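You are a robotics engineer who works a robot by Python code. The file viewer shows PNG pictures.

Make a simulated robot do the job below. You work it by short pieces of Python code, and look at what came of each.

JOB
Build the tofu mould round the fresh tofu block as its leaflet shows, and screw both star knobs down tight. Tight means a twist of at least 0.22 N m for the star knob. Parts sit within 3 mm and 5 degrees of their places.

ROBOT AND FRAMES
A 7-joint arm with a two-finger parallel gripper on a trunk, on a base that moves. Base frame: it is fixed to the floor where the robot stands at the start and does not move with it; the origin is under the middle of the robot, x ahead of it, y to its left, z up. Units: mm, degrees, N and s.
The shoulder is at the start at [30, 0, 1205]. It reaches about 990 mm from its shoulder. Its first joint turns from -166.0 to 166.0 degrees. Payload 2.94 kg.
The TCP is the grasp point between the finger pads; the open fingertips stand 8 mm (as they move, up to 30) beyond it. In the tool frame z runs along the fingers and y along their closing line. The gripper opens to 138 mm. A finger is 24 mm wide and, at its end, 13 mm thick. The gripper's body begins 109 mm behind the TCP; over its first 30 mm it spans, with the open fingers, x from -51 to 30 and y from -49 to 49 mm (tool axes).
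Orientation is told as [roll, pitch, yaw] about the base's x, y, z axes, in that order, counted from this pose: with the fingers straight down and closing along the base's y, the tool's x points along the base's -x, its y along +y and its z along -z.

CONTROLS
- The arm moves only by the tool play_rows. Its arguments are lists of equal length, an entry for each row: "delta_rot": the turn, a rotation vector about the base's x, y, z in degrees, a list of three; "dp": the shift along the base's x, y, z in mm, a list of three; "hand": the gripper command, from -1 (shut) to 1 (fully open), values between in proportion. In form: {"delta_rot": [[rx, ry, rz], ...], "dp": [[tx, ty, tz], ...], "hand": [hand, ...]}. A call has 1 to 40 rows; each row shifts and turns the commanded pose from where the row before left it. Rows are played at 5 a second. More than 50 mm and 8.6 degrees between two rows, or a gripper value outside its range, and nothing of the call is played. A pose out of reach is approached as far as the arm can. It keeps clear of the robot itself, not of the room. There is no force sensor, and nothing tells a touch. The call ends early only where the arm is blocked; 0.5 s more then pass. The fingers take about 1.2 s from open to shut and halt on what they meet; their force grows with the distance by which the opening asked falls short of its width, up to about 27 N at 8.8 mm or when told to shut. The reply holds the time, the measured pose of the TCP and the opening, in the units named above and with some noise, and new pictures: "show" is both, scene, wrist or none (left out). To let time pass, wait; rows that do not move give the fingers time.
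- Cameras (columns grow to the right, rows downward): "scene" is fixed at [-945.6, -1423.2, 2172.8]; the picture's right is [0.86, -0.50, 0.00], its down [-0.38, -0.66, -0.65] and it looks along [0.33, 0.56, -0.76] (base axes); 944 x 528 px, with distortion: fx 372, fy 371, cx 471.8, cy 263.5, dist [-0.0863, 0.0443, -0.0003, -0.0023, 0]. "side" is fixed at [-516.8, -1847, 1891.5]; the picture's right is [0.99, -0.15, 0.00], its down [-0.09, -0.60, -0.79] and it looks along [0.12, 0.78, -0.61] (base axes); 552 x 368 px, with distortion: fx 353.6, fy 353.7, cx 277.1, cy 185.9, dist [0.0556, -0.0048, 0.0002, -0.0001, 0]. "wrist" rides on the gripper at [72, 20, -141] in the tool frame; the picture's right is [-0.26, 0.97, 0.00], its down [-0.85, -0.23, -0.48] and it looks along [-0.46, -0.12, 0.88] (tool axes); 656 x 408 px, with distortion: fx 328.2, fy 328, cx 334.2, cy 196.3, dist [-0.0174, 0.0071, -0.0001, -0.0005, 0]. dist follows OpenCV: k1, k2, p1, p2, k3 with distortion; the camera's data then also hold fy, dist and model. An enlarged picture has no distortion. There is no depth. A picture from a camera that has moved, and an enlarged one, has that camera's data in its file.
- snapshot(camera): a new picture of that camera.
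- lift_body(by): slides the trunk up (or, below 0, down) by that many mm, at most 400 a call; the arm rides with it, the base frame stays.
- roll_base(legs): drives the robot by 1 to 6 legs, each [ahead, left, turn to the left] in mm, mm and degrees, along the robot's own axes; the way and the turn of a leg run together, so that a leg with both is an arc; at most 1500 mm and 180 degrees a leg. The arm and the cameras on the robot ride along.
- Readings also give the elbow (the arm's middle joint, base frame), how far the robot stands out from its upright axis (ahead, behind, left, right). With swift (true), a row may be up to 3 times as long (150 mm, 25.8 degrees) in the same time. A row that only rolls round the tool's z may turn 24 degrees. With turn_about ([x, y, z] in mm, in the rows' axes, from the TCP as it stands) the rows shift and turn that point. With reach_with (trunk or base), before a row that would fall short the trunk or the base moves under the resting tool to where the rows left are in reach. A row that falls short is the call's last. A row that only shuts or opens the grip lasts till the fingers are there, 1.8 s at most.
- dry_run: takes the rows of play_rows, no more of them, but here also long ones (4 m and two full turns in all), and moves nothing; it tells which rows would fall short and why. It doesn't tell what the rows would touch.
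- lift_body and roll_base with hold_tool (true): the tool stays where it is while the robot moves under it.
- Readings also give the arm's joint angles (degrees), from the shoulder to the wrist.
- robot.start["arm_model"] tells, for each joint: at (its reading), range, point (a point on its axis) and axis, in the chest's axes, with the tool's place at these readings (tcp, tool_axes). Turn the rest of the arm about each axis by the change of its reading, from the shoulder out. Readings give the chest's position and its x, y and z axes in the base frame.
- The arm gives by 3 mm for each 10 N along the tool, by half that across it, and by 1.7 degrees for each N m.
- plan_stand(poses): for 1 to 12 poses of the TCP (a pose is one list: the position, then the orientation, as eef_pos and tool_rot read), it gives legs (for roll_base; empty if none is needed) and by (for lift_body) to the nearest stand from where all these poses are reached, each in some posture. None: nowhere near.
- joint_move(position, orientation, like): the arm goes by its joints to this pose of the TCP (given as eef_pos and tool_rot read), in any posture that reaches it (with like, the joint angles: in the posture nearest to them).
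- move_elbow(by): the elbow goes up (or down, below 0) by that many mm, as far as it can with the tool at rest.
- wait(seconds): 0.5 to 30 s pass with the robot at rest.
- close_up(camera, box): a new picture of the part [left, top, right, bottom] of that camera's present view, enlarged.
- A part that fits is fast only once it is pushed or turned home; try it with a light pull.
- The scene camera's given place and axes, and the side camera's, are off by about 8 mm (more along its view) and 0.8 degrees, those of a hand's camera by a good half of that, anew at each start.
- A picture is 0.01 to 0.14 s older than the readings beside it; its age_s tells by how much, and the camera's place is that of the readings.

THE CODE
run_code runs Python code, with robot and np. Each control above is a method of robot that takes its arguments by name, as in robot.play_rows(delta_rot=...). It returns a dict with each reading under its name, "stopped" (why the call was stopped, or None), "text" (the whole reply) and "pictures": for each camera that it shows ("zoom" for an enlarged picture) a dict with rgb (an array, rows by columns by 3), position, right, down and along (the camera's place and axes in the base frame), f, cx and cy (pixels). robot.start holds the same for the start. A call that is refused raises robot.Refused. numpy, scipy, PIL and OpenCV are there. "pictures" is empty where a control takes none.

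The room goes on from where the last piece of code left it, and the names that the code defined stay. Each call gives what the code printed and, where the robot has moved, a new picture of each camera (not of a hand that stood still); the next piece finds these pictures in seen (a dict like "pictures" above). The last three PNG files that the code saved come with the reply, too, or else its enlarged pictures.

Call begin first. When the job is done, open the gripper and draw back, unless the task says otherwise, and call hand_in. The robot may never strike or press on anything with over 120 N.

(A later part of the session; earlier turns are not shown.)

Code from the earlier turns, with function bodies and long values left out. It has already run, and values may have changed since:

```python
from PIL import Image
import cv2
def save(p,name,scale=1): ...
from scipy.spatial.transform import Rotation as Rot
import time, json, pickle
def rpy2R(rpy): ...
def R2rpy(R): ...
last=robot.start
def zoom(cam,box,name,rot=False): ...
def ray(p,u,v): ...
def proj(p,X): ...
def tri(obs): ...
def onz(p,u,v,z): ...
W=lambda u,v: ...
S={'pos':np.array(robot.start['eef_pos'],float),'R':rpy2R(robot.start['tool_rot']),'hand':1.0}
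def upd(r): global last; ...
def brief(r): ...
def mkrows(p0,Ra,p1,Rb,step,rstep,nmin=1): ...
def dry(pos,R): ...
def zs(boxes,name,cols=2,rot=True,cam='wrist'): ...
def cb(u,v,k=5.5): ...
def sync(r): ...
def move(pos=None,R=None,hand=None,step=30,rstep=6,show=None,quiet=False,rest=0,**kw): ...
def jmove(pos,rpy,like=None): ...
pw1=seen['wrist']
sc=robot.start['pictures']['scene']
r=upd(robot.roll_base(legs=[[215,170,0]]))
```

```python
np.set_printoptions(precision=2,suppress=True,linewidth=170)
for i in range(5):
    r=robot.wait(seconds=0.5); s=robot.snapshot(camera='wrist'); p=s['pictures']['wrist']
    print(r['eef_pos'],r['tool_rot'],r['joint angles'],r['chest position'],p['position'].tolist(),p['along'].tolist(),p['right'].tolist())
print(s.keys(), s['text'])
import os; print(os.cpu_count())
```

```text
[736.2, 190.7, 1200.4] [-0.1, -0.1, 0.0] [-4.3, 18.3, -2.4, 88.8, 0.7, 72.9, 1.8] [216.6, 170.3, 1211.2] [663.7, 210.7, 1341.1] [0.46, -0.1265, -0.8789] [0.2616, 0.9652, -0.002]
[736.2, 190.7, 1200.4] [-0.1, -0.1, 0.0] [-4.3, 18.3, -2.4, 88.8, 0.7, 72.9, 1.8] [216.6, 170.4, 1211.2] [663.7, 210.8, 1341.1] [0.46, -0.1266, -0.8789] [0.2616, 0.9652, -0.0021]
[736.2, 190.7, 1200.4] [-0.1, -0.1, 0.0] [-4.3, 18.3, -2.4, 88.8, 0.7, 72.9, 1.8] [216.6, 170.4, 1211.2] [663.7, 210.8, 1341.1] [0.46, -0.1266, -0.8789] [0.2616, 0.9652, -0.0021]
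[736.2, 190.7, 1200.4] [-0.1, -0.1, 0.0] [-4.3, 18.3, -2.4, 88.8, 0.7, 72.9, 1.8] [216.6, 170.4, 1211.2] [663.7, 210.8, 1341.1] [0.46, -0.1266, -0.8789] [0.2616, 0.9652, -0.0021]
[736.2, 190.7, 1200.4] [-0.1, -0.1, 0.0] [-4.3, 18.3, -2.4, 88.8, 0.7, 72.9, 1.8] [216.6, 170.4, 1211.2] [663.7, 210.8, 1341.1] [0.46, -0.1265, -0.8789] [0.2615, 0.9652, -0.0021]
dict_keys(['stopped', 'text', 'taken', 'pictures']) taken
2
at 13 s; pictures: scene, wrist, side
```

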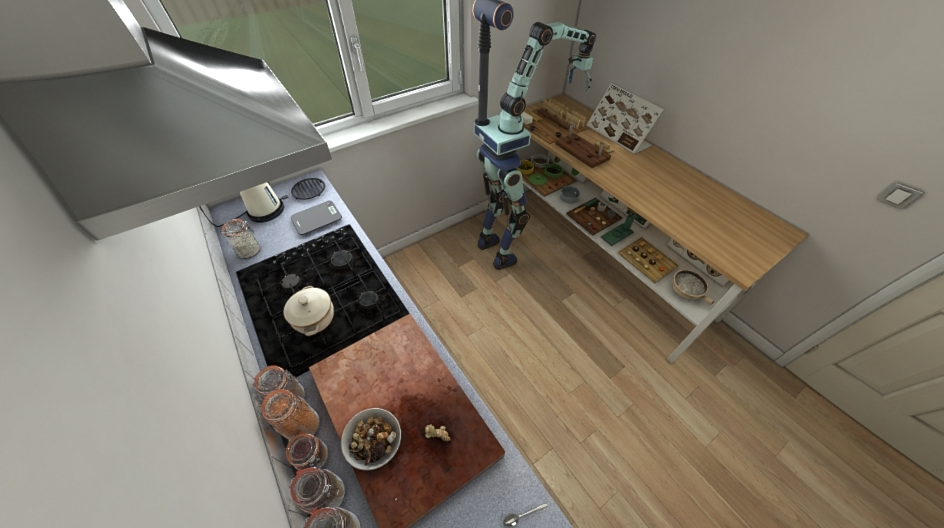

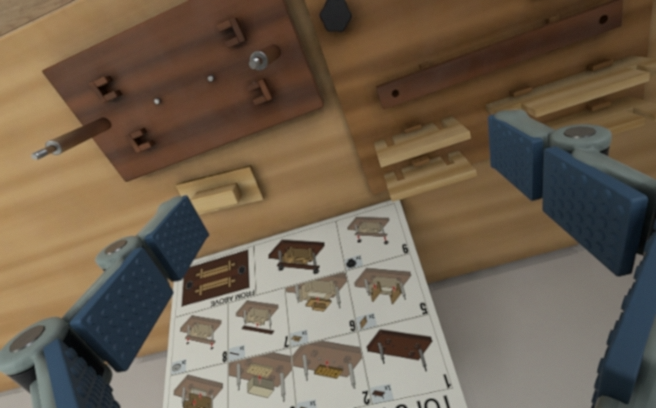

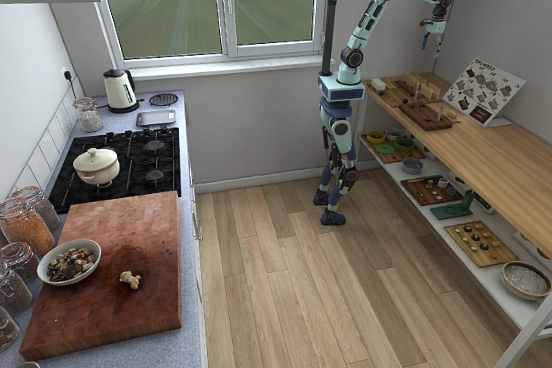

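```python
CAL={'dr':np.zeros(3),'dt':np.zeros(3)}
def corr(p,cal=None):
    cal=cal or CAL
    q=dict(p); raw=p.get('raw',(np.array(p['position'],float),np.stack([p['right'],p['down'],p['along']],1)))
    q['raw']=raw
    U,_,Vt=np.linalg.svd(raw[1]); Rc=U@Vt
    R2=Rc@Rot.from_rotvec(cal['dr'],degrees=True).as_matrix()
    q['position']=raw[0]+Rc@cal['dt']; q['right'],q['down'],q['along']=R2[:,0],R2[:,1],R2[:,2]
    return q
def snap():
    p=corr(robot.snapshot(camera='wrist')['pictures']['wrist']); p['tcp']=np.array(last['eef_pos'],float);p['Rt']=rpy2R(last['tool_rot']); return p
def zbox(box):
    p=corr(robot.close_up(camera='wrist',box=[int(round(b)) for b in box])['pictures']['zoom']); p['tcp']=np.array(last['eef_pos'],float);p['Rt']=rpy2R(last['tool_rot']); return p
def zoomw(p,X,k=6):
    u,v=proj(p,X)[0]; w,h=328/k,204/k
    u=np.clip(u,w,656-w); v=np.clip(v,h,408-h)
    return zbox([u-w,v-h,u+w,v+h])
def mosaic(k=3,box=(0,0,656,408)):
    out=[]
    w,h=656/k,408/k
    nx=int(np.ceil((box[2]-box[0])/(w*0.95)));ny=int(np.ceil((box[3]-box[1])/(h*0.95)))
    for y in (np.linspace(box[1],box[3]-h,ny) if ny>1 else [np.clip((box[1]+box[3]-h)/2,0,408-h)]):
        for x in (np.linspace(box[0],box[2]-w,nx) if nx>1 else [np.clip((box[0]+box[2]-w)/2,0,656-w)]):
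            out.append(zbox([x,y,x+w,y+h]))
    return out
def sample(ps,P):
    # P (...,3) world points -> colours from list of pics
    if isinstance(ps,dict): ps=[ps]
    sh=P.shape[:-1]; out=np.zeros(sh+(3,),np.float32); best=np.full(sh,-1.0)
    for p in ps:
        uv=proj(p,P.reshape(-1,3)).reshape(sh+(2,)).astype(np.float32)
        a=np.asarray(p['rgb']).astype(np.float32); H,Wd=a.shape[:2]
        m=np.minimum(np.minimum(uv[...,0],Wd-1-uv[...,0]),np.minimum(uv[...,1],H-1-uv[...,1]))
        sc=np.where(m>=0,m+p['f'],-1)
        if (sc>best).any():
            c=cv2.remap(a,uv[...,0],uv[...,1],cv2.INTER_CUBIC); k=sc>best; out[k]=c[k]; best[k]=sc[k]
    return out
def ortho(ps,c,z,size,res=4,ang=0,grid=10,gain=1.0,name=None,marks=()):
    # picture up = +x(local), picture left = +y(local); labels are local offsets from c
    sx,sy=size; H,Wd=int(sx*res),int(sy*res)
    a=(H/2-np.arange(H)-.5)/res; b=(Wd/2-np.arange(Wd)-.5)/res
    A,B=np.meshgrid(a,b,indexing='ij'); ca,sa=np.cos(np.radians(ang)),np.sin(np.radians(ang))
    P=np.stack([c[0]+A*ca-B*sa,c[1]+A*sa+B*ca,np.full_like(A,z)],-1)
    im=np.clip(sample(ps,P)*gain,0,255).astype(np.uint8)
    if grid:
        for g in np.arange(-(sx/2//grid)*grid,sx/2,grid):
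            y=int(H/2-g*res); cv2.line(im,(0,y),(8,y),(0,255,255),1); cv2.putText(im,'%d'%g,(10,y+4),0,0.35,(0,255,255),1)
            for h in np.arange(-(sy/2//grid)*grid,sy/2,grid):
                x=int(Wd/2-h*res)
                if 0<=y<H and 0<=x<Wd: im[y,x]=(0,255,255)
        for h in np.arange(-(sy/2//grid)*grid,sy/2,grid):
            x=int(Wd/2-h*res); cv2.line(im,(x,0),(x,8),(0,255,255),1); cv2.putText(im,'%d'%h,(x-10,20),0,0.35,(0,255,255),1)
    if name: Image.fromarray(im).save(name)
    return im
def stitch(ps,p0,k=2,name=None,rot=True,gain=1.0):
    H,Wd=int(408*k),int(656*k); u,v=np.meshgrid((np.arange(Wd)+.5)/k-.5,(np.arange(H)+.5)/k-.5)
    P=p0['position']+300*(((u-p0['cx'])/p0['f'])[...,None]*p0['right']+((v-p0['cy'])/p0['f'])[...,None]*p0['down']+p0['along'])
    im=np.clip(sample(ps,P)*gain,0,255).astype(np.uint8)
    if rot: im=im[::-1,::-1].copy()
    if name: Image.fromarray(im).save(name)
    return im
move([610,400,1100],[0,0,15])
t0=time.time(); p0=snap(); M1=mosaic(2.5); print(time.time()-t0,len(M1))
stitch(M1,p0,2.3,'a.png');
```

```text
t 15.5 pos [ 609.6  399.2 1098.7] rot [ 0.2  0.  15. ] w 137.8 | cmd [ 610.  400. 1100.] [ 0.  0. 15.] stopped None
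7.633909463882446 9
at 15 s; pictures: scene, wrist, side, a.png
```

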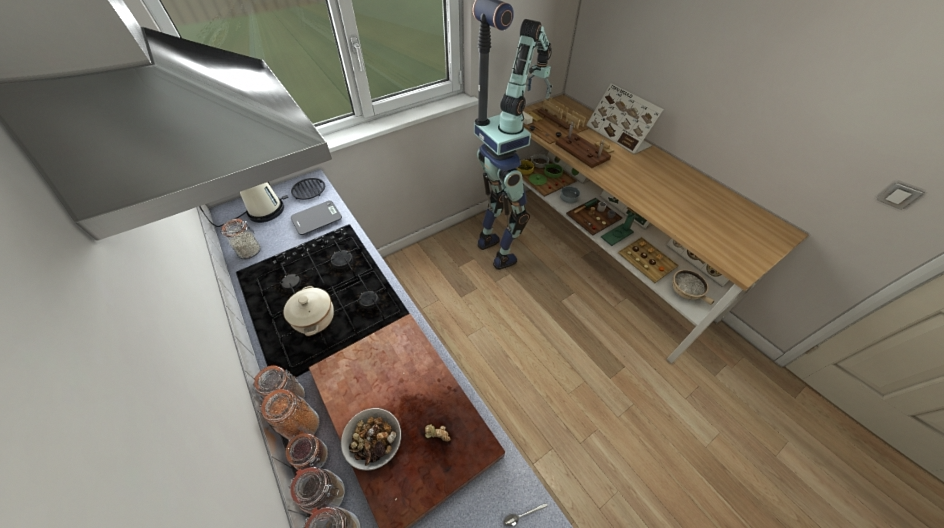

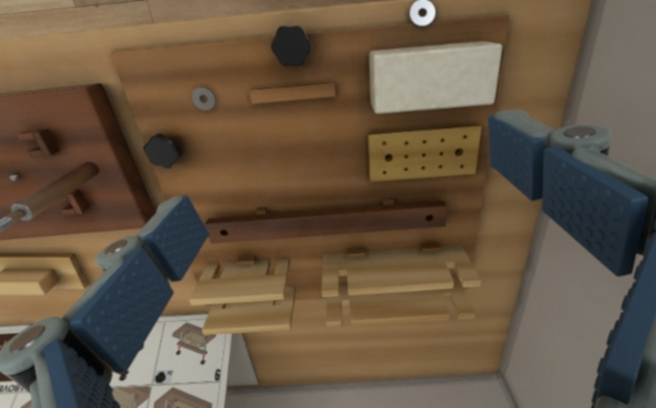

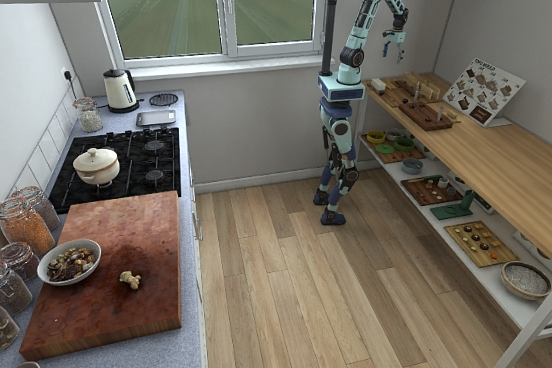

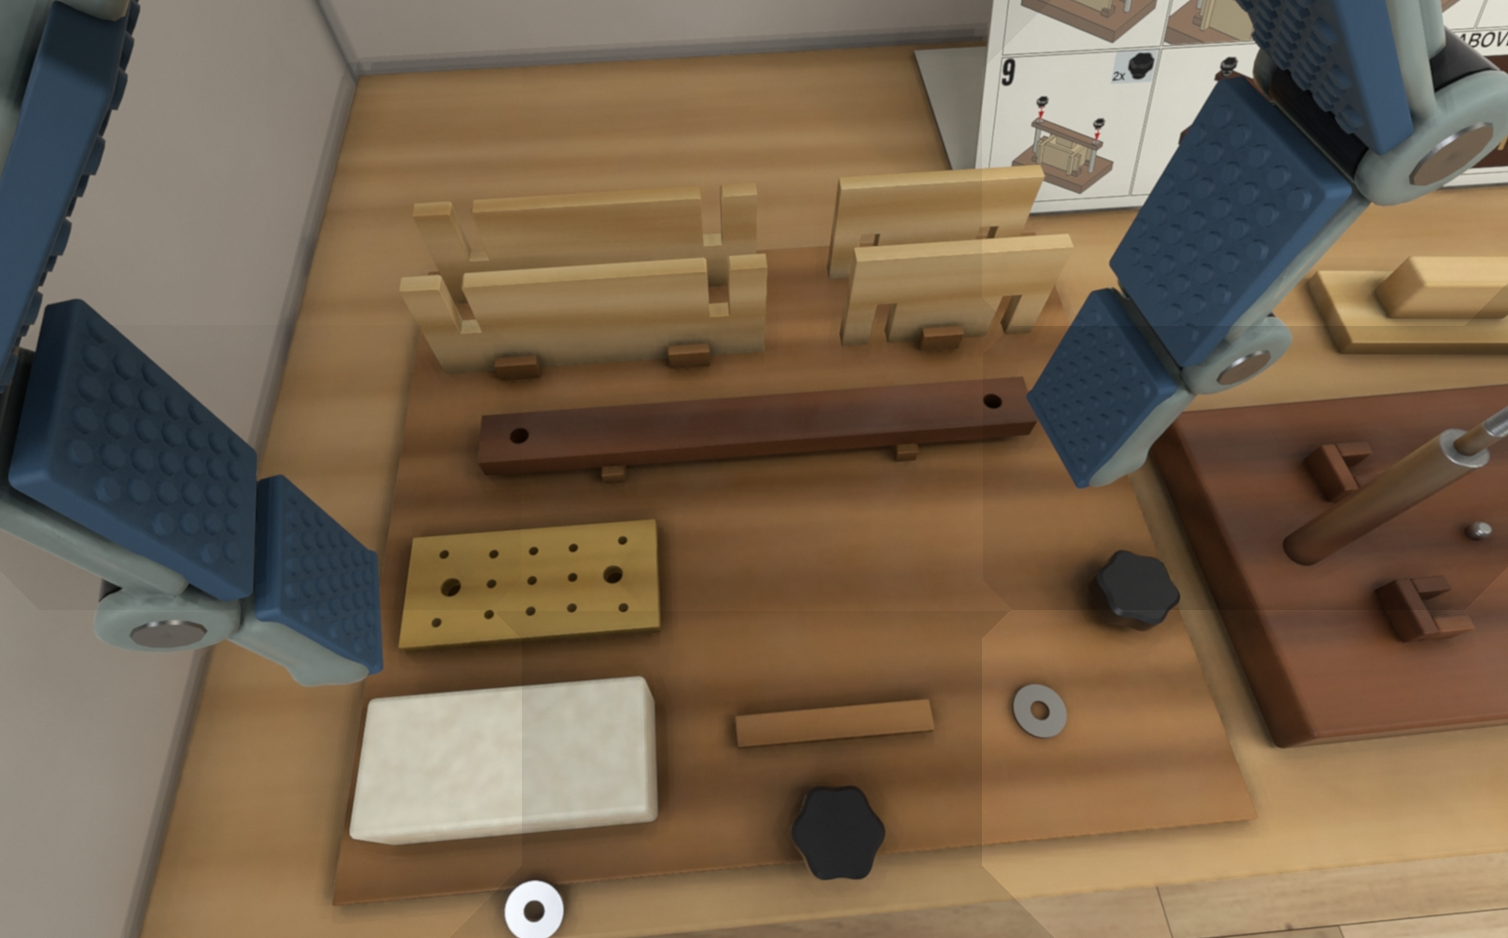

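```python
V=[]
def view(k=2.5,box=(0,0,656,408)):
    robot.wait(seconds=0.5); upd(robot.wait(seconds=0.5))
    p0=snap(); M=mosaic(k,box); V.append((p0,M)); return p0,M
V.append((p0,M1))
def px(p0,x,y,k=2.3):
    # stitched rotated picture pixel -> pseudo pic + uv (no distortion)
    q={kk:vv for kk,vv in p0.items() if kk not in('dist','fy')}
    return q,(int(656*k)-1-x+.5)/k-.5,(int(408*k)-1-y+.5)/k-.5
move([650,360,1060],[0,0,80])
p2,M2=view(); stitch(M2,p2,2.3,'a.png');
```

```text
t 18.3 pos [ 649.7  359.9 1060. ] rot [ 0.   0.2 80. ] w 137.8 | cmd [ 650.  360. 1060.] [ 0.  0. 80.] stopped None
at 19 s; pictures: scene, wrist, side, a.png
```

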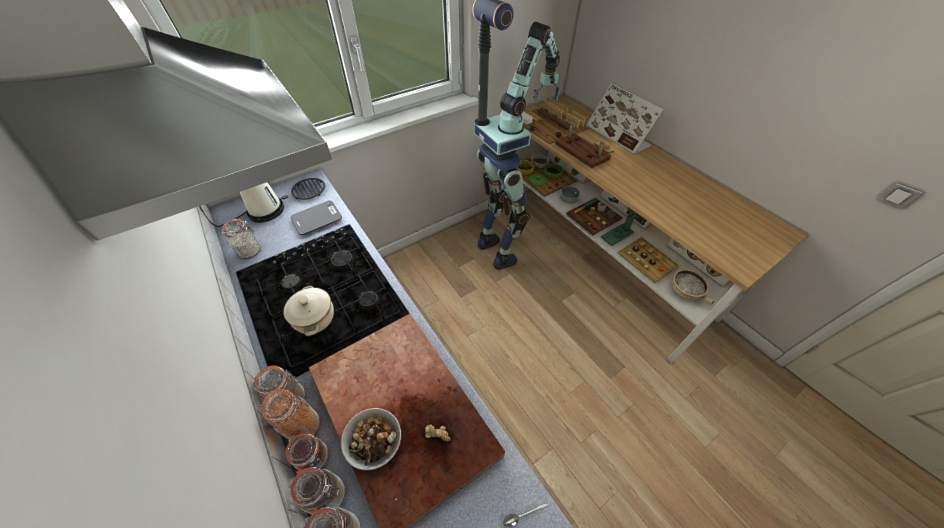

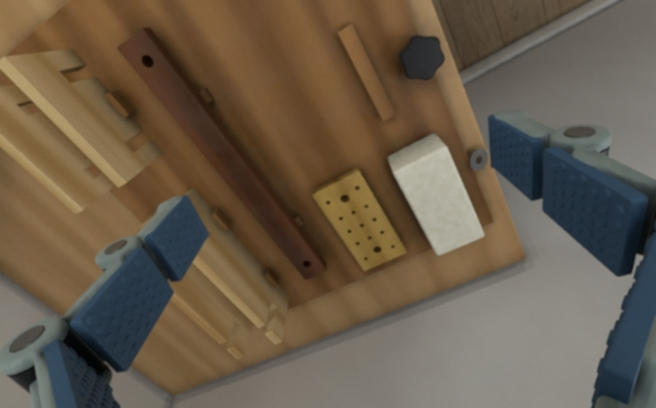

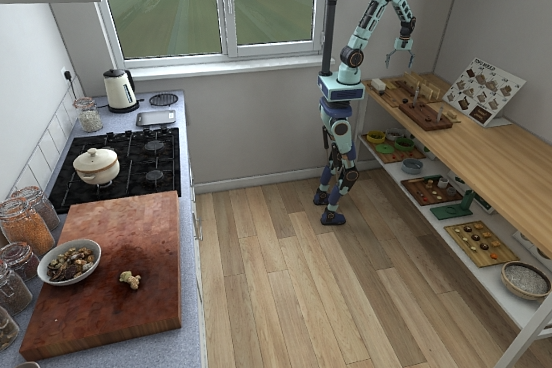

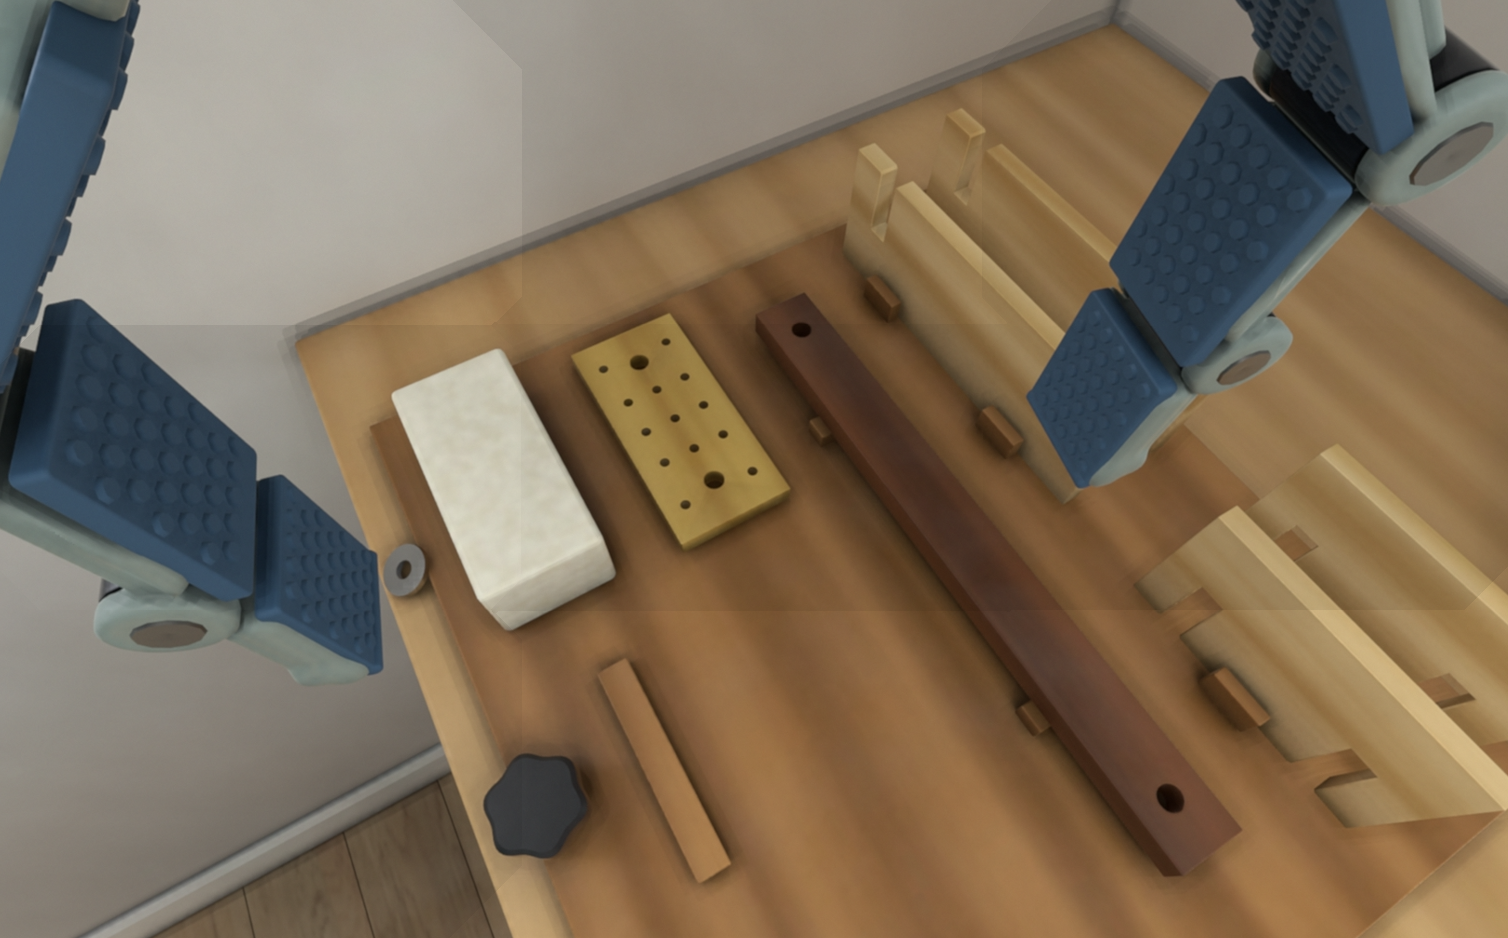

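```python
pairs=dict(dBigL=((451,587),(639,362)),dBigR=((613,574),(714,480)),barL=((519,435),(801,329)),barR=((992,401),(1170,798)),w1=((534,911),(404,570)),k1=((838,832),(533,805)),
 dFL=((436,622),(603,369)),dFR=((623,607),(685,504)),dBL=((444,554),(666,342)),dBR=((622,540),(752,471)),
 stripFL=((738,747),(598,676)),stripBR=((931,700),(731,866)),trayFL=((334,905),(370,428)),tofuFL=((350,836),(392,395)),tofuBL=((369,700),(502,349)),
 long1L=((401,281),(858,152)),short1L=((855,250),(1219,516)),wallcorner=((357,80),(1113,24)))
F={}
for n,(a,b) in pairs.items():
    X,e=tri([px(p0,*a),px(p2,*b)]); F[n]=X; print(n,X,np.round(e,2))
print(onz(*px(p2,297,343),850), onz(*px(p0,1040,710),858))
```

```text
dBigL [679.78 553.84 860.63] [0.36 0.36]
dBigR [687.22 467.73 859.06] [0.15 0.15]
barL [766.41 525.19 875.65] [0.54 0.54]
barR [794.59 246.82 866.2 ] [0.28 0.28]
w1 [527.55 492.97 848.43] [0.39 0.39]
k1 [557.62 355.7  875.43] [0.78 0.78]
dFL [659.96 557.9  860.97] [0.01 0.01]
dFR [667.97 460.78 860.31] [0.06 0.06]
dBL [699.42 561.53 859.41] [0.27 0.27]
dBR [707.46 464.27 858.83] [0.14 0.14]
stripFL [597.61 399.97 852.9 ] [0.51 0.51]
stripBR [619.97 302.28 853.69] [0.33 0.33]
trayFL [530.46 584.47 848.79] [0.18 0.18]
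tofuFL [555.92 562.83 893.47] [0.54 0.54]
tofuBL [613.32 569.56 890.43] [0.04 0.04]
long1L [827.45 582.24 931.74] [2.15 2.15]
short1L [855.94 331.66 925.43] [1.75 1.75]
wallcorner [1174.82  737.57  825.52] [3.15 3.15]
[504.62 661.16 850.  ] [614.15 250.02 858.  ]
at 19 s; pictures: none, as the robot has not moved
```

```python
from scipy.optimize import least_squares
def circfit(p,X,r,pol=1,band=None,it=3,chan=None,dbg=False,angs=None):
    # pol=+1: brighter outside. returns centre on the plane z=X[2], radius, rms, inlier share
    c=np.array(X,float).copy(); band=band or 0.5*r
    th=np.linspace(0,2*np.pi,72,endpoint=False) if angs is None else np.radians(angs)
    for k in range(it):
        rr=np.arange(max(r-band,0.2),r+band,0.04)
        P=np.stack([c[0]+np.outer(np.cos(th),rr),c[1]+np.outer(np.sin(th),rr),np.full((len(th),len(rr)),c[2])],-1)
        I=sample(p,P); I=I.mean(-1) if chan is None else I@np.array(chan,np.float32)
        from scipy.ndimage import gaussian_filter1d
        G=gaussian_filter1d(I,5,axis=1,order=1,mode='nearest'); G=G*pol if pol else np.abs(G)
        e=rr[G.argmax(1)]; x=c[0]+e*np.cos(th); y=c[1]+e*np.sin(th)
        s=least_squares(lambda q:np.hypot(x-q[0],y-q[1])-q[2],[c[0],c[1],r],loss='cauchy',f_scale=0.1)
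        c[:2]=s.x[:2]; r=s.x[2]; band=max(band*0.6,0.7)
    res=s.fun; return c,r,float(np.median(np.abs(res))),float((np.abs(res)<0.2).mean())
FING=np.zeros((408,656),np.uint8)
cv2.fillPoly(FING,[np.array([[480,100],[620,110],[656,150],[656,408],[585,408],[600,280],[480,180]]),np.array([[195,185],[220,235],[120,408],[0,408],[0,330],[90,235]])],1)
def visible(p,X,m=12):
    u,v=proj(p,X)[0]
    return (np.array(X)-p['position'])@p['along']>50 and m<u<656-m and m<v<408-m and not FING[int(v),int(u)]
F['w2']=np.array([614.2,250,856]); 
TG={'drain':((F['dBigL']+F['dBigR'])/2,3.2),'barL':(F['barL'],6),'barR':(F['barR'],6),'w2':(F['w2'],6),'pinL':(np.array([697,44.5,885]),6),'pinR':(np.array([701,-37,885]),6)}
CV=[]
def calview():
    upd(robot.wait(seconds=1.0)); p=snap(); d={'p':p}
    for n,(X,k) in TG.items():
        if visible(p,X): d[n]=zoomw(p,X,k)
    CV.append(d); print(list(d)[1:], last['joint angles'])
calview()
for pos,rpy in [([720,330,1060],[0,0,130]),([660,330,1080],[0,0,40]),([620,420,1060],[0,0,0]),([640,430,1080],[0,0,-45]),([690,430,1080],[0,0,-90]),([740,400,1080],[0,0,-140])]:
    move(pos,rpy,step=40,rstep=8,quiet=True); calview()
```

```text
['drain', 'barL', 'barR'] [-10.0, 21.5, 18.2, 110.1, -8.8, 49.8, -47.3]
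['drain', 'barL', 'w2'] [1.9, 30.2, 27.0, 98.7, -16.1, 55.0, -98.5]
['drain', 'barL', 'barR', 'w2'] [-12.1, 18.7, 10.6, 109.6, -4.0, 52.1, -15.4]
['drain', 'barL', 'barR', 'w2', 'pinL'] [-28.9, 21.1, 5.9, 109.7, -3.0, 49.5, 36.1]
['drain', 'barL', 'barR', 'w2', 'pinL', 'pinR'] [-35.6, 22.4, -2.8, 103.8, 1.4, 54.0, 77.1]
['drain', 'barR', 'w2', 'pinL', 'pinR'] [-39.5, 28.8, -12.2, 94.0, 6.9, 58.2, 114.9]
['drain', 'barL', 'w2'] [-41.1, 34.7, -23.3, 86.6, 14.8, 62.1, 154.3]
at 37 s; pictures: scene, wrist, side, 116_zoom.png, 117_zoom.png, 118_zoom.png
```

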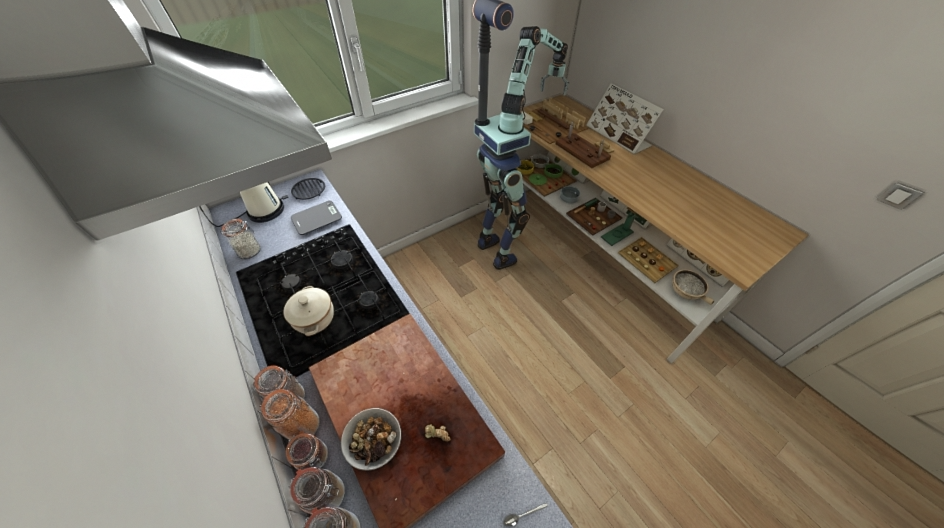

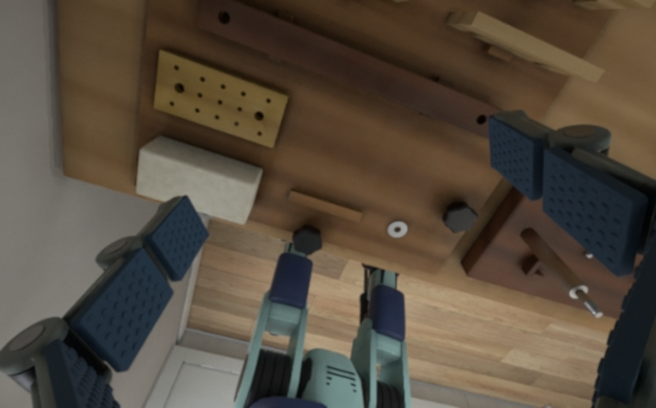

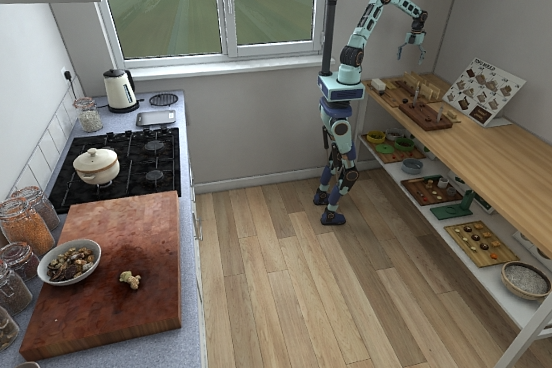

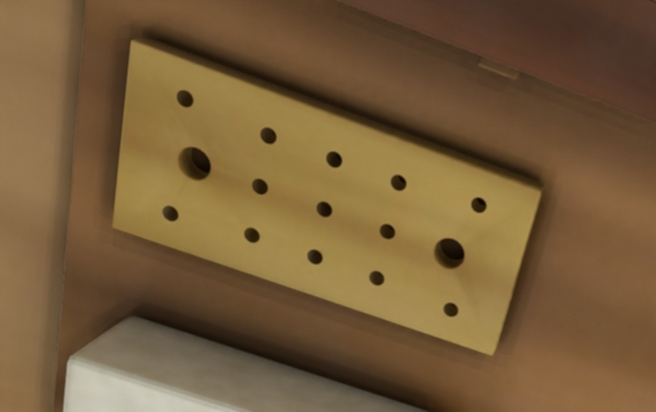

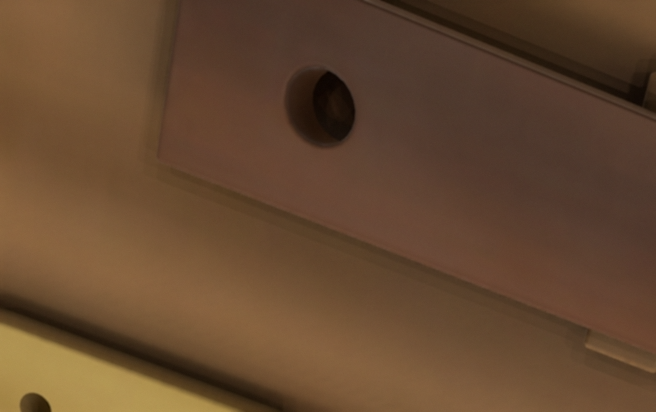

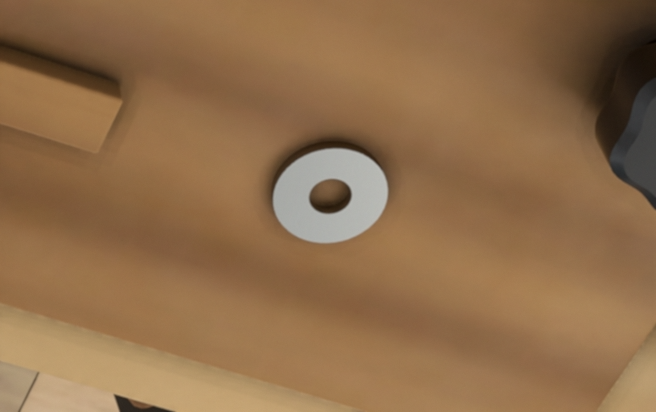

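```python
for pos,rpy in [([690,400,1080],[0,0,-70]),([700,400,1070],[0,22,0]),([650,380,1080],[20,15,0]),([650,380,1080],[-15,10,20]),([620,380,1080],[0,-15,20]),([600,300,1060],[0,0,0]),([690,300,1080],[-15,0,90])]:
    move(pos,rpy,step=40,rstep=8,quiet=True); calview()
# drain hole layout
ex=(F['dBigL']-F['dBigR']); ex[2]=0; ex/=np.linalg.norm(ex); ey=np.array([ex[1],-ex[0],0]); cD=(F['dBigL']+F['dBigR'])/2
tiles=[ortho(d['drain'],cD,860,(70,140),res=3,ang=4.9) for d in CV if 'drain' in d]
def grid(tiles,cols,name):
    h=max(a.shape[0] for a in tiles);w=max(a.shape[1] for a in tiles);rows=(len(tiles)+cols-1)//cols
    C=np.zeros((rows*h,cols*w,3),np.uint8)
    for i,a in enumerate(tiles): C[(i//cols)*h:(i//cols)*h+a.shape[0],(i%cols)*w:(i%cols)*w+a.shape[1]]=a
    Image.fromarray(C).save(name)
grid(tiles,3,'a.png')
```

```text
['barR', 'w2', 'pinL', 'pinR'] [-34.3, 26.0, -8.8, 98.2, 4.6, 55.9, 93.7]
['drain', 'barL', 'barR', 'w2', 'pinL'] [-17.7, 43.6, 8.4, 73.3, 3.0, 83.6, 23.9]
['drain', 'barL', 'barR', 'w2'] [-3.1, 26.5, 14.0, 102.8, 19.2, 61.4, 7.9]
['barL', 'barR', 'w2', 'pinL', 'pinR'] [-27.7, 29.3, 9.3, 95.4, -17.1, 70.4, 22.9]
['drain', 'barL', 'barR', 'w2'] [-20.6, 8.1, 11.5, 126.3, -9.0, 31.4, 18.9]
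['barR', 'w2'] [-14.5, 11.4, 6.6, 124.0, -2.2, 44.6, 22.4]
['drain', 'barL', 'barR'] [-3.6, 13.1, 17.5, 120.0, -16.2, 34.3, -57.6]
at 57 s; pictures: scene, wrist, side, a.png
```

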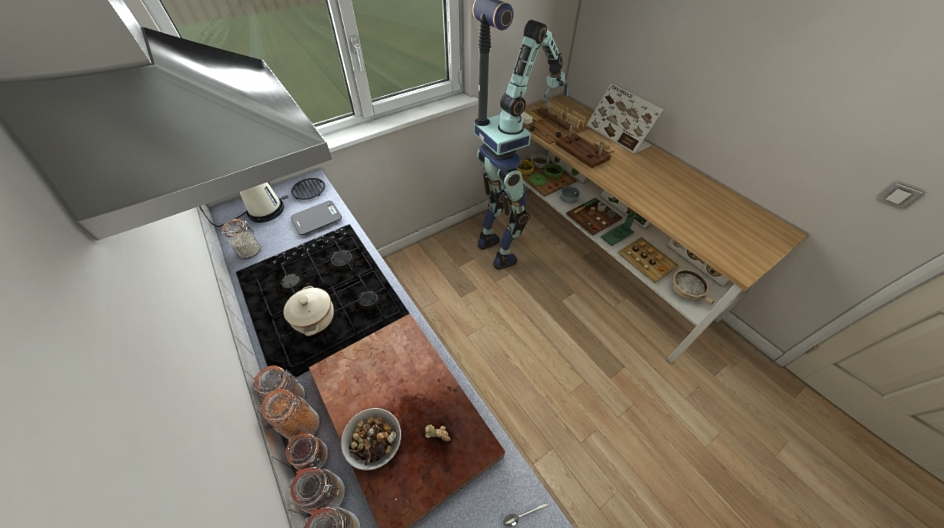

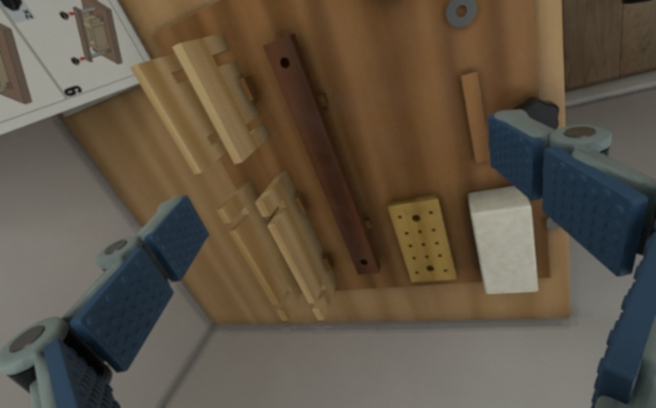

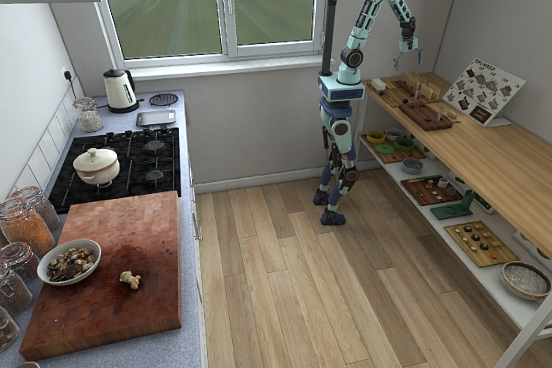

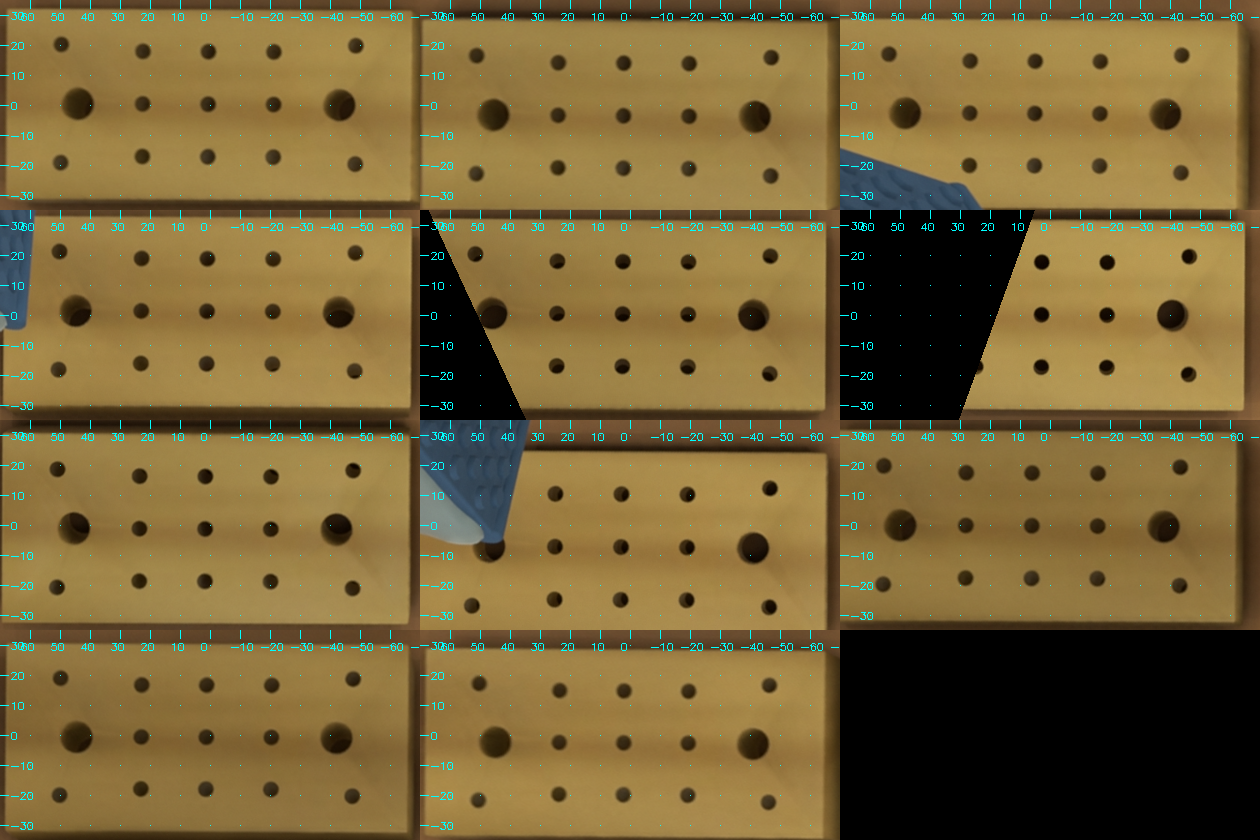

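```python
holes=[(0,43.5,5.2),(0,-43.5,5.2)]+[(a,b,2.6) for a in(-17.5,0,17.5) for b in(-21.8,0,21.8)]+[(a,b,2.6) for a in(-19.7,19.7) for b in(-49,49)]
def loc(c,ang,a,b,z=None):
    ca,sa=np.cos(np.radians(ang)),np.sin(np.radians(ang)); return np.array([c[0]+a*ca-b*sa,c[1]+a*sa+b*ca,c[2] if z is None else z])
def tmatch(p,c,ang,z,circles,size,pol=-1,chan=(1/3,1/3,1/3)):
    res=3; im=ortho(p,c,z,size,res=res,ang=ang,grid=0).astype(np.float32); val=im.sum(-1)>0; g=im@np.array(chan,np.float32)
    g[~val]=np.median(g[val]); g=g-cv2.medianBlur(np.clip(g+100,0,255).astype(np.uint8),51).astype(np.float32)+100
    H,Wd=g.shape; m=12*res; T=np.zeros((H-2*m,Wd-2*m),np.float32)
    for a,b,r in circles: cv2.circle(T,(int((Wd/2-b*res-m)),int(H/2-a*res-m)),int(r*res),pol,-1)
    sc=cv2.matchTemplate(g,T,cv2.TM_CCOEFF); y,x=np.unravel_index(sc.argmax(),sc.shape)
    return loc(c,ang,-(y-m)/res,-(x-m)/res,z)
OBS=[] # (view,name,pic,u,v)
for i,d in enumerate(CV):
    if 'drain' in d:
        p=d['drain']; c=tmatch(p,cD,4.9,860,holes,(90,150))
        for j,(a,b,r) in enumerate(holes):
            X=loc(c,4.9,a,b)
            if not visible(d['p'],X,8): continue
            cc,rr,e,inl=circfit(p,X,r,band=1.3)
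            if inl>0.85 and abs(rr-r)<0.35: OBS.append((i,'d%d'%j,p,*proj(p,cc)[0]))
    for n,z in(('barL',872),('barR',872)):
        if n in d:
            p=d[n]; c=tmatch(p,F[n],0,z,[(0,0,5)],(40,40))
            cc,rr,e,inl=circfit(p,c,5,band=1.5); print(i,n,cc,round(rr,2),round(e,2),round(inl,2))
            if inl>0.6 and abs(rr-5.1)<0.4: OBS.append((i,n,p,*proj(p,cc)[0]))
    if 'w2' in d:
        p=d['w2']; c=tmatch(p,F['w2'],0,853,[(0,0,12)],(60,60),pol=1,chan=(-1,0,1))
        cc,rr,e,inl=circfit(p,c,12.3,pol=-1,band=2,chan=(-.5,0,1)); print(i,'w2',cc,round(rr,2),round(e,2),round(inl,2))
        if inl>0.6: OBS.append((i,'w2',p,*proj(p,cc)[0]))
print(len(OBS))
```

```text
0 barL [768.44 528.05 872.  ] 5.39 0.03 0.96
0 barR [791.81 247.92 872.  ] 5.48 0.02 0.94
1 barL [763.11 529.71 872.  ] 5.4 0.03 0.93
1 w2 [623.3  237.14 853.  ] 12.01 0.28 0.38
2 barL [764.56 531.77 872.  ] 5.35 0.02 0.96
2 barR [787.65 253.83 872.  ] 5.41 0.03 0.94
2 w2 [623.51 240.11 853.  ] 12.39 0.27 0.38
3 barL [770.03 526.98 872.  ] 5.4 0.02 0.93
3 barR [792.64 247.13 872.  ] 5.42 0.06 0.92
3 w2 [625.4  259.66 853.  ] 11.68 0.42 0.28
4 barL [768.23 527.76 872.  ] 5.42 0.02 0.9
4 barR [789.65 250.24 872.  ] 5.37 0.05 0.9
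4 w2 [627.03 238.13 853.  ] 12.08 0.36 0.31
5 barR [789.05 250.42 872.  ] 5.4 0.03 0.88
5 w2 [626.32 239.14 853.  ] 11.97 0.37 0.28
6 barL [764.62 527.35 872.  ] 5.51 0.08 0.79
6 w2 [625.33 262.18 853.  ] 12.32 0.33 0.39
7 barR [788.2  251.35 872.  ] 5.41 0.05 0.86
7 w2 [626.17 240.68 853.  ] 11.71 0.29 0.38
8 barL [760.45 528.32 872.  ] 5.47 0.06 0.78
8 barR [782.71 248.13 872.  ] 5.47 0.02 0.88
8 w2 [620.74 260.04 853.  ] 12.68 0.35 0.35
9 barL [767.6  532.73 872.  ] 5.44 0.02 0.97
9 barR [789.97 253.11 872.  ] 5.43 0.02 0.97
9 w2 [621.73 237.68 853.  ] 12.75 0.37 0.33
10 barL [763.77 527.5  872.  ] 5.37 0.02 0.88
10 barR [785.55 250.33 872.  ] 5.39 0.04 0.88
10 w2 [624.12 239.31 853.  ] 12.39 0.32 0.35
11 barL [767.36 527.49 872.  ] 5.36 0.03 0.97
11 barR [790.63 250.11 872.  ] 5.38 0.02 0.94
11 w2 [626.04 237.42 853.  ] 11.61 0.36 0.32
12 barR [792.72 260.52 872.  ] 5.39 0.02 0.94
12 w2 [625.68 246.06 853.  ] 12.52 0.33 0.25
13 barL [764.09 529.28 872.  ] 5.31 0.05 0.92
13 barR [786.63 253.3  872.  ] 5.43 0.02 0.94
173
at 57 s; pictures: none, as the robot has not moved
```

```python
def greyblob(p,c,z,size=60):
    res=4; im=ortho(p,c,z,(size,size),res=res,grid=0).astype(np.float32)
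    m=((im[...,2]>0.8*im[...,0])&(im[...,2]<1.25*im[...,0])&(im.sum(-1)>100)).astype(np.uint8)
    n,lab,st,ce=cv2.connectedComponentsWithStats(m); k=1+np.argmax(st[1:,4])
    return loc(c,0,size/2-(ce[k][1]+.5)/res,size/2-(ce[k][0]+.5)/res,z)
for i,d in enumerate(CV):
    if 'w2' in d:
        p=d['w2']; c=greyblob(p,[624,249,853],853)
        cc,rr,e,inl=circfit(p,c,12.5,pol=-1,band=2,chan=(-.5,0,1)); print(i,'w2',cc,round(rr,2),round(e,2),round(inl,2))
        if inl>0.6: OBS.append((i,'w2',p,*proj(p,cc)[0]))
def BA(OBS,sp=0.5,sr=0.1,free=True,verbose=True):
    names=sorted(set(o[1] for o in OBS)); views=sorted(set(o[0] for o in OBS))
    X0=[tri([(o[2],o[3],o[4]) for o in OBS if o[1]==n])[0] for n in names]
    ni={n:i for i,n in enumerate(names)}; vi={v:i for i,v in enumerate(views)}
    I=np.array([ni[o[1]] for o in OBS]); J=np.array([vi[o[0]] for o in OBS])
    Pc=np.array([o[2]['raw'][0] for o in OBS]); Rc=[]
    for o in OBS:
        U,_,Vt=np.linalg.svd(o[2]['raw'][1]); Rc.append(U@Vt)
    Rc=np.array(Rc); T=np.array([o[2]['tcp'] for o in OBS])
    xy=np.array([[(o[3]-o[2]['cx'])/o[2]['f'],(o[4]-o[2]['cy'])/o[2]['f']] for o in OBS])
    N=len(names);M=len(views)
    def f(q,raw=False):
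        dr,dt,fs=q[:3],q[3:6],q[6]; X=q[7:7+3*N].reshape(N,3); E=q[7+3*N:].reshape(M,6)
        Re=Rot.from_rotvec(E[J,:3],degrees=True).as_matrix()
        pos=Pc+Rc@dt; pos=T+np.einsum('nij,nj->ni',Re,pos-T)+E[J,3:]
        R=Re@Rc@Rot.from_rotvec(dr,degrees=True).as_matrix()
        c=np.einsum('nji,nj->ni',R,X[I]-pos); e=(c[:,:2]/c[:,2:]*(1+fs)-xy)*c[:,2:]
        if raw: return e
        return np.concatenate([e.ravel()/0.08,E[:,:3].ravel()/sr,E[:,3:].ravel()/sp,dr/1.0,dt/8,[fs/(0.005 if free else 1e-6)]])
    q=np.concatenate([np.zeros(7),np.ravel(X0),np.zeros(6*M)])
    s=least_squares(f,q,loss='soft_l1',f_scale=2.0); q=s.x
    cov=np.linalg.inv(s.jac.T@s.jac); sd=np.sqrt(np.diag(cov))
    if verbose:
        print('dr',q[:3],sd[:3],'dt',q[3:6],sd[3:6],'fs',q[6],sd[6],'rms',np.sqrt((f(q,True)**2).mean()))
        print(q[7+3*N:].reshape(M,6))
    return dict(dr=q[:3],dt=q[3:6]),{n:q[7+3*i:10+3*i] for n,i in ni.items()}
cal,PT=BA(OBS)
for n in ['d0','d1','d6','barL','barR','w2']: print(n,PT[n])
```

```text
1 w2 [610.38 247.74 853.  ] 13.2 0.0 1.0
2 w2 [611.8 252.3 853. ] 13.15 0.0 1.0
3 w2 [615.78 246.63 853.  ] 13.22 0.0 1.0
4 w2 [614.9  250.34 853.  ] 13.11 0.0 1.0
5 w2 [615.29 251.2  853.  ] 13.09 0.04 1.0
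6 w2 [614.59 249.1  853.  ] 13.1 0.0 1.0
7 w2 [613.63 251.63 853.  ] 13.14 0.0 1.0
8 w2 [606.87 247.51 853.  ] 13.26 0.0 1.0
9 w2 [614.04 251.97 853.  ] 13.15 0.0 1.0
10 w2 [610.72 249.91 853.  ] 13.11 0.0 1.0
11 w2 [614.56 249.16 853.  ] 13.11 0.0 1.0
12 w2 [616.08 258.92 853.  ] 13.16 0.01 1.0
dr [-0.36 -0.12  0.54] [0.05 0.07 0.13] dt [-0.47  2.34 15.  ] [0.36 0.45 1.35] fs -0.0010313775958023204 0.0014032077860319876 rms 0.01597026682727137
[[-0.01  0.05  0.03 -0.26  0.05 -0.23]
 [ 0.08 -0.08  0.05  0.22  0.63 -0.51]
 [ 0.02  0.13  0.   -0.54 -0.44 -0.03]
 [ 0.01 -0.02 -0.03  0.01 -0.16 -0.28]
 [-0.06 -0.05 -0.01  0.87  0.14  0.01]
 [-0.06 -0.03 -0.01  0.33 -0.41  0.06]
 [ 0.03  0.01 -0.01 -0.23  0.11 -0.36]
 [ 0.11  0.02 -0.01 -0.12  0.59 -0.29]
 [ 0.06 -0.04 -0.03  0.2   0.44 -0.25]
 [-0.04  0.06  0.02 -0.7  -0.34  0.05]
 [-0.04 -0.02  0.02  0.12 -0.22  1.23]
 [-0.01 -0.   -0.01  0.31  0.12  0.09]
 [-0.02 -0.06 -0.05  0.28 -0.19  0.16]
 [-0.02  0.02  0.05 -0.49 -0.18  0.98]]
d0 [680.72 541.3  879.75]
d1 [686.34 461.71 879.72]
d6 [683.59 501.55 879.83]
barL [759.66 513.9  893.66]
barR [777.58 261.19 893.65]
w2 [618.62 260.93 872.77]
at 57 s; pictures: none, as the robot has not moved
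```

```python
CAL.update(cal)
move([690,200,1100],[0,0,4.5],step=40,rstep=8)
upd(robot.wait(seconds=1)); p=snap()
pa=zbox([465,100,575,210]); pb=zbox([125,185,235,295])
grid([np.asarray(pa['rgb']),np.asarray(pb['rgb'])],2,'a.png')
Image.open('a.png').resize((1312*1,412*1)).save('a.png')
def totool(p,X): return p['Rt'].T@(np.array(X)-p['tcp'])
def fromtool(p,x): return p['tcp']+p['Rt']@np.array(x,float)
print(totool(p,p['position']),last['grip_width'])
for q,s,n in((pa,1,'a.png'),(pb,-1,'b.png')):
    # rectify the pad's inner plane
    res=12; zz=np.arange(-45,20,1/res); xx=np.arange(-22,22,1/res); Z,X=np.meshgrid(zz,xx,indexing='ij')
    P=p['tcp']+np.stack([X,np.full_like(X,s*last['grip_width']/2),Z],-1)@p['Rt'].T
    im=np.clip(sample(q,P)*1.5,0,255).astype(np.uint8)
    for x in(-12,0,12): cv2.line(im,(int((x+22)*res),0),(int((x+22)*res),im.shape[0]),(255,255,0),1)
    for z in(-30,-20,-10,0,8): cv2.line(im,(0,int((z+45)*res)),(im.shape[1],int((z+45)*res)),(255,255,0),1)
    if s==1: ia=im
grid([ia,im],2,'b.png')
```

```text
t 59.9 pos [ 690.6  199.9 1100.3] rot [0.1 0.  4.4] w 137.8 | cmd [ 690.  200. 1100.] [0.  0.  4.5] stopped None
[  64.71   18.05 -129.91] 137.8
at 61 s; pictures: scene, wrist, side, a.png, b.png
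```

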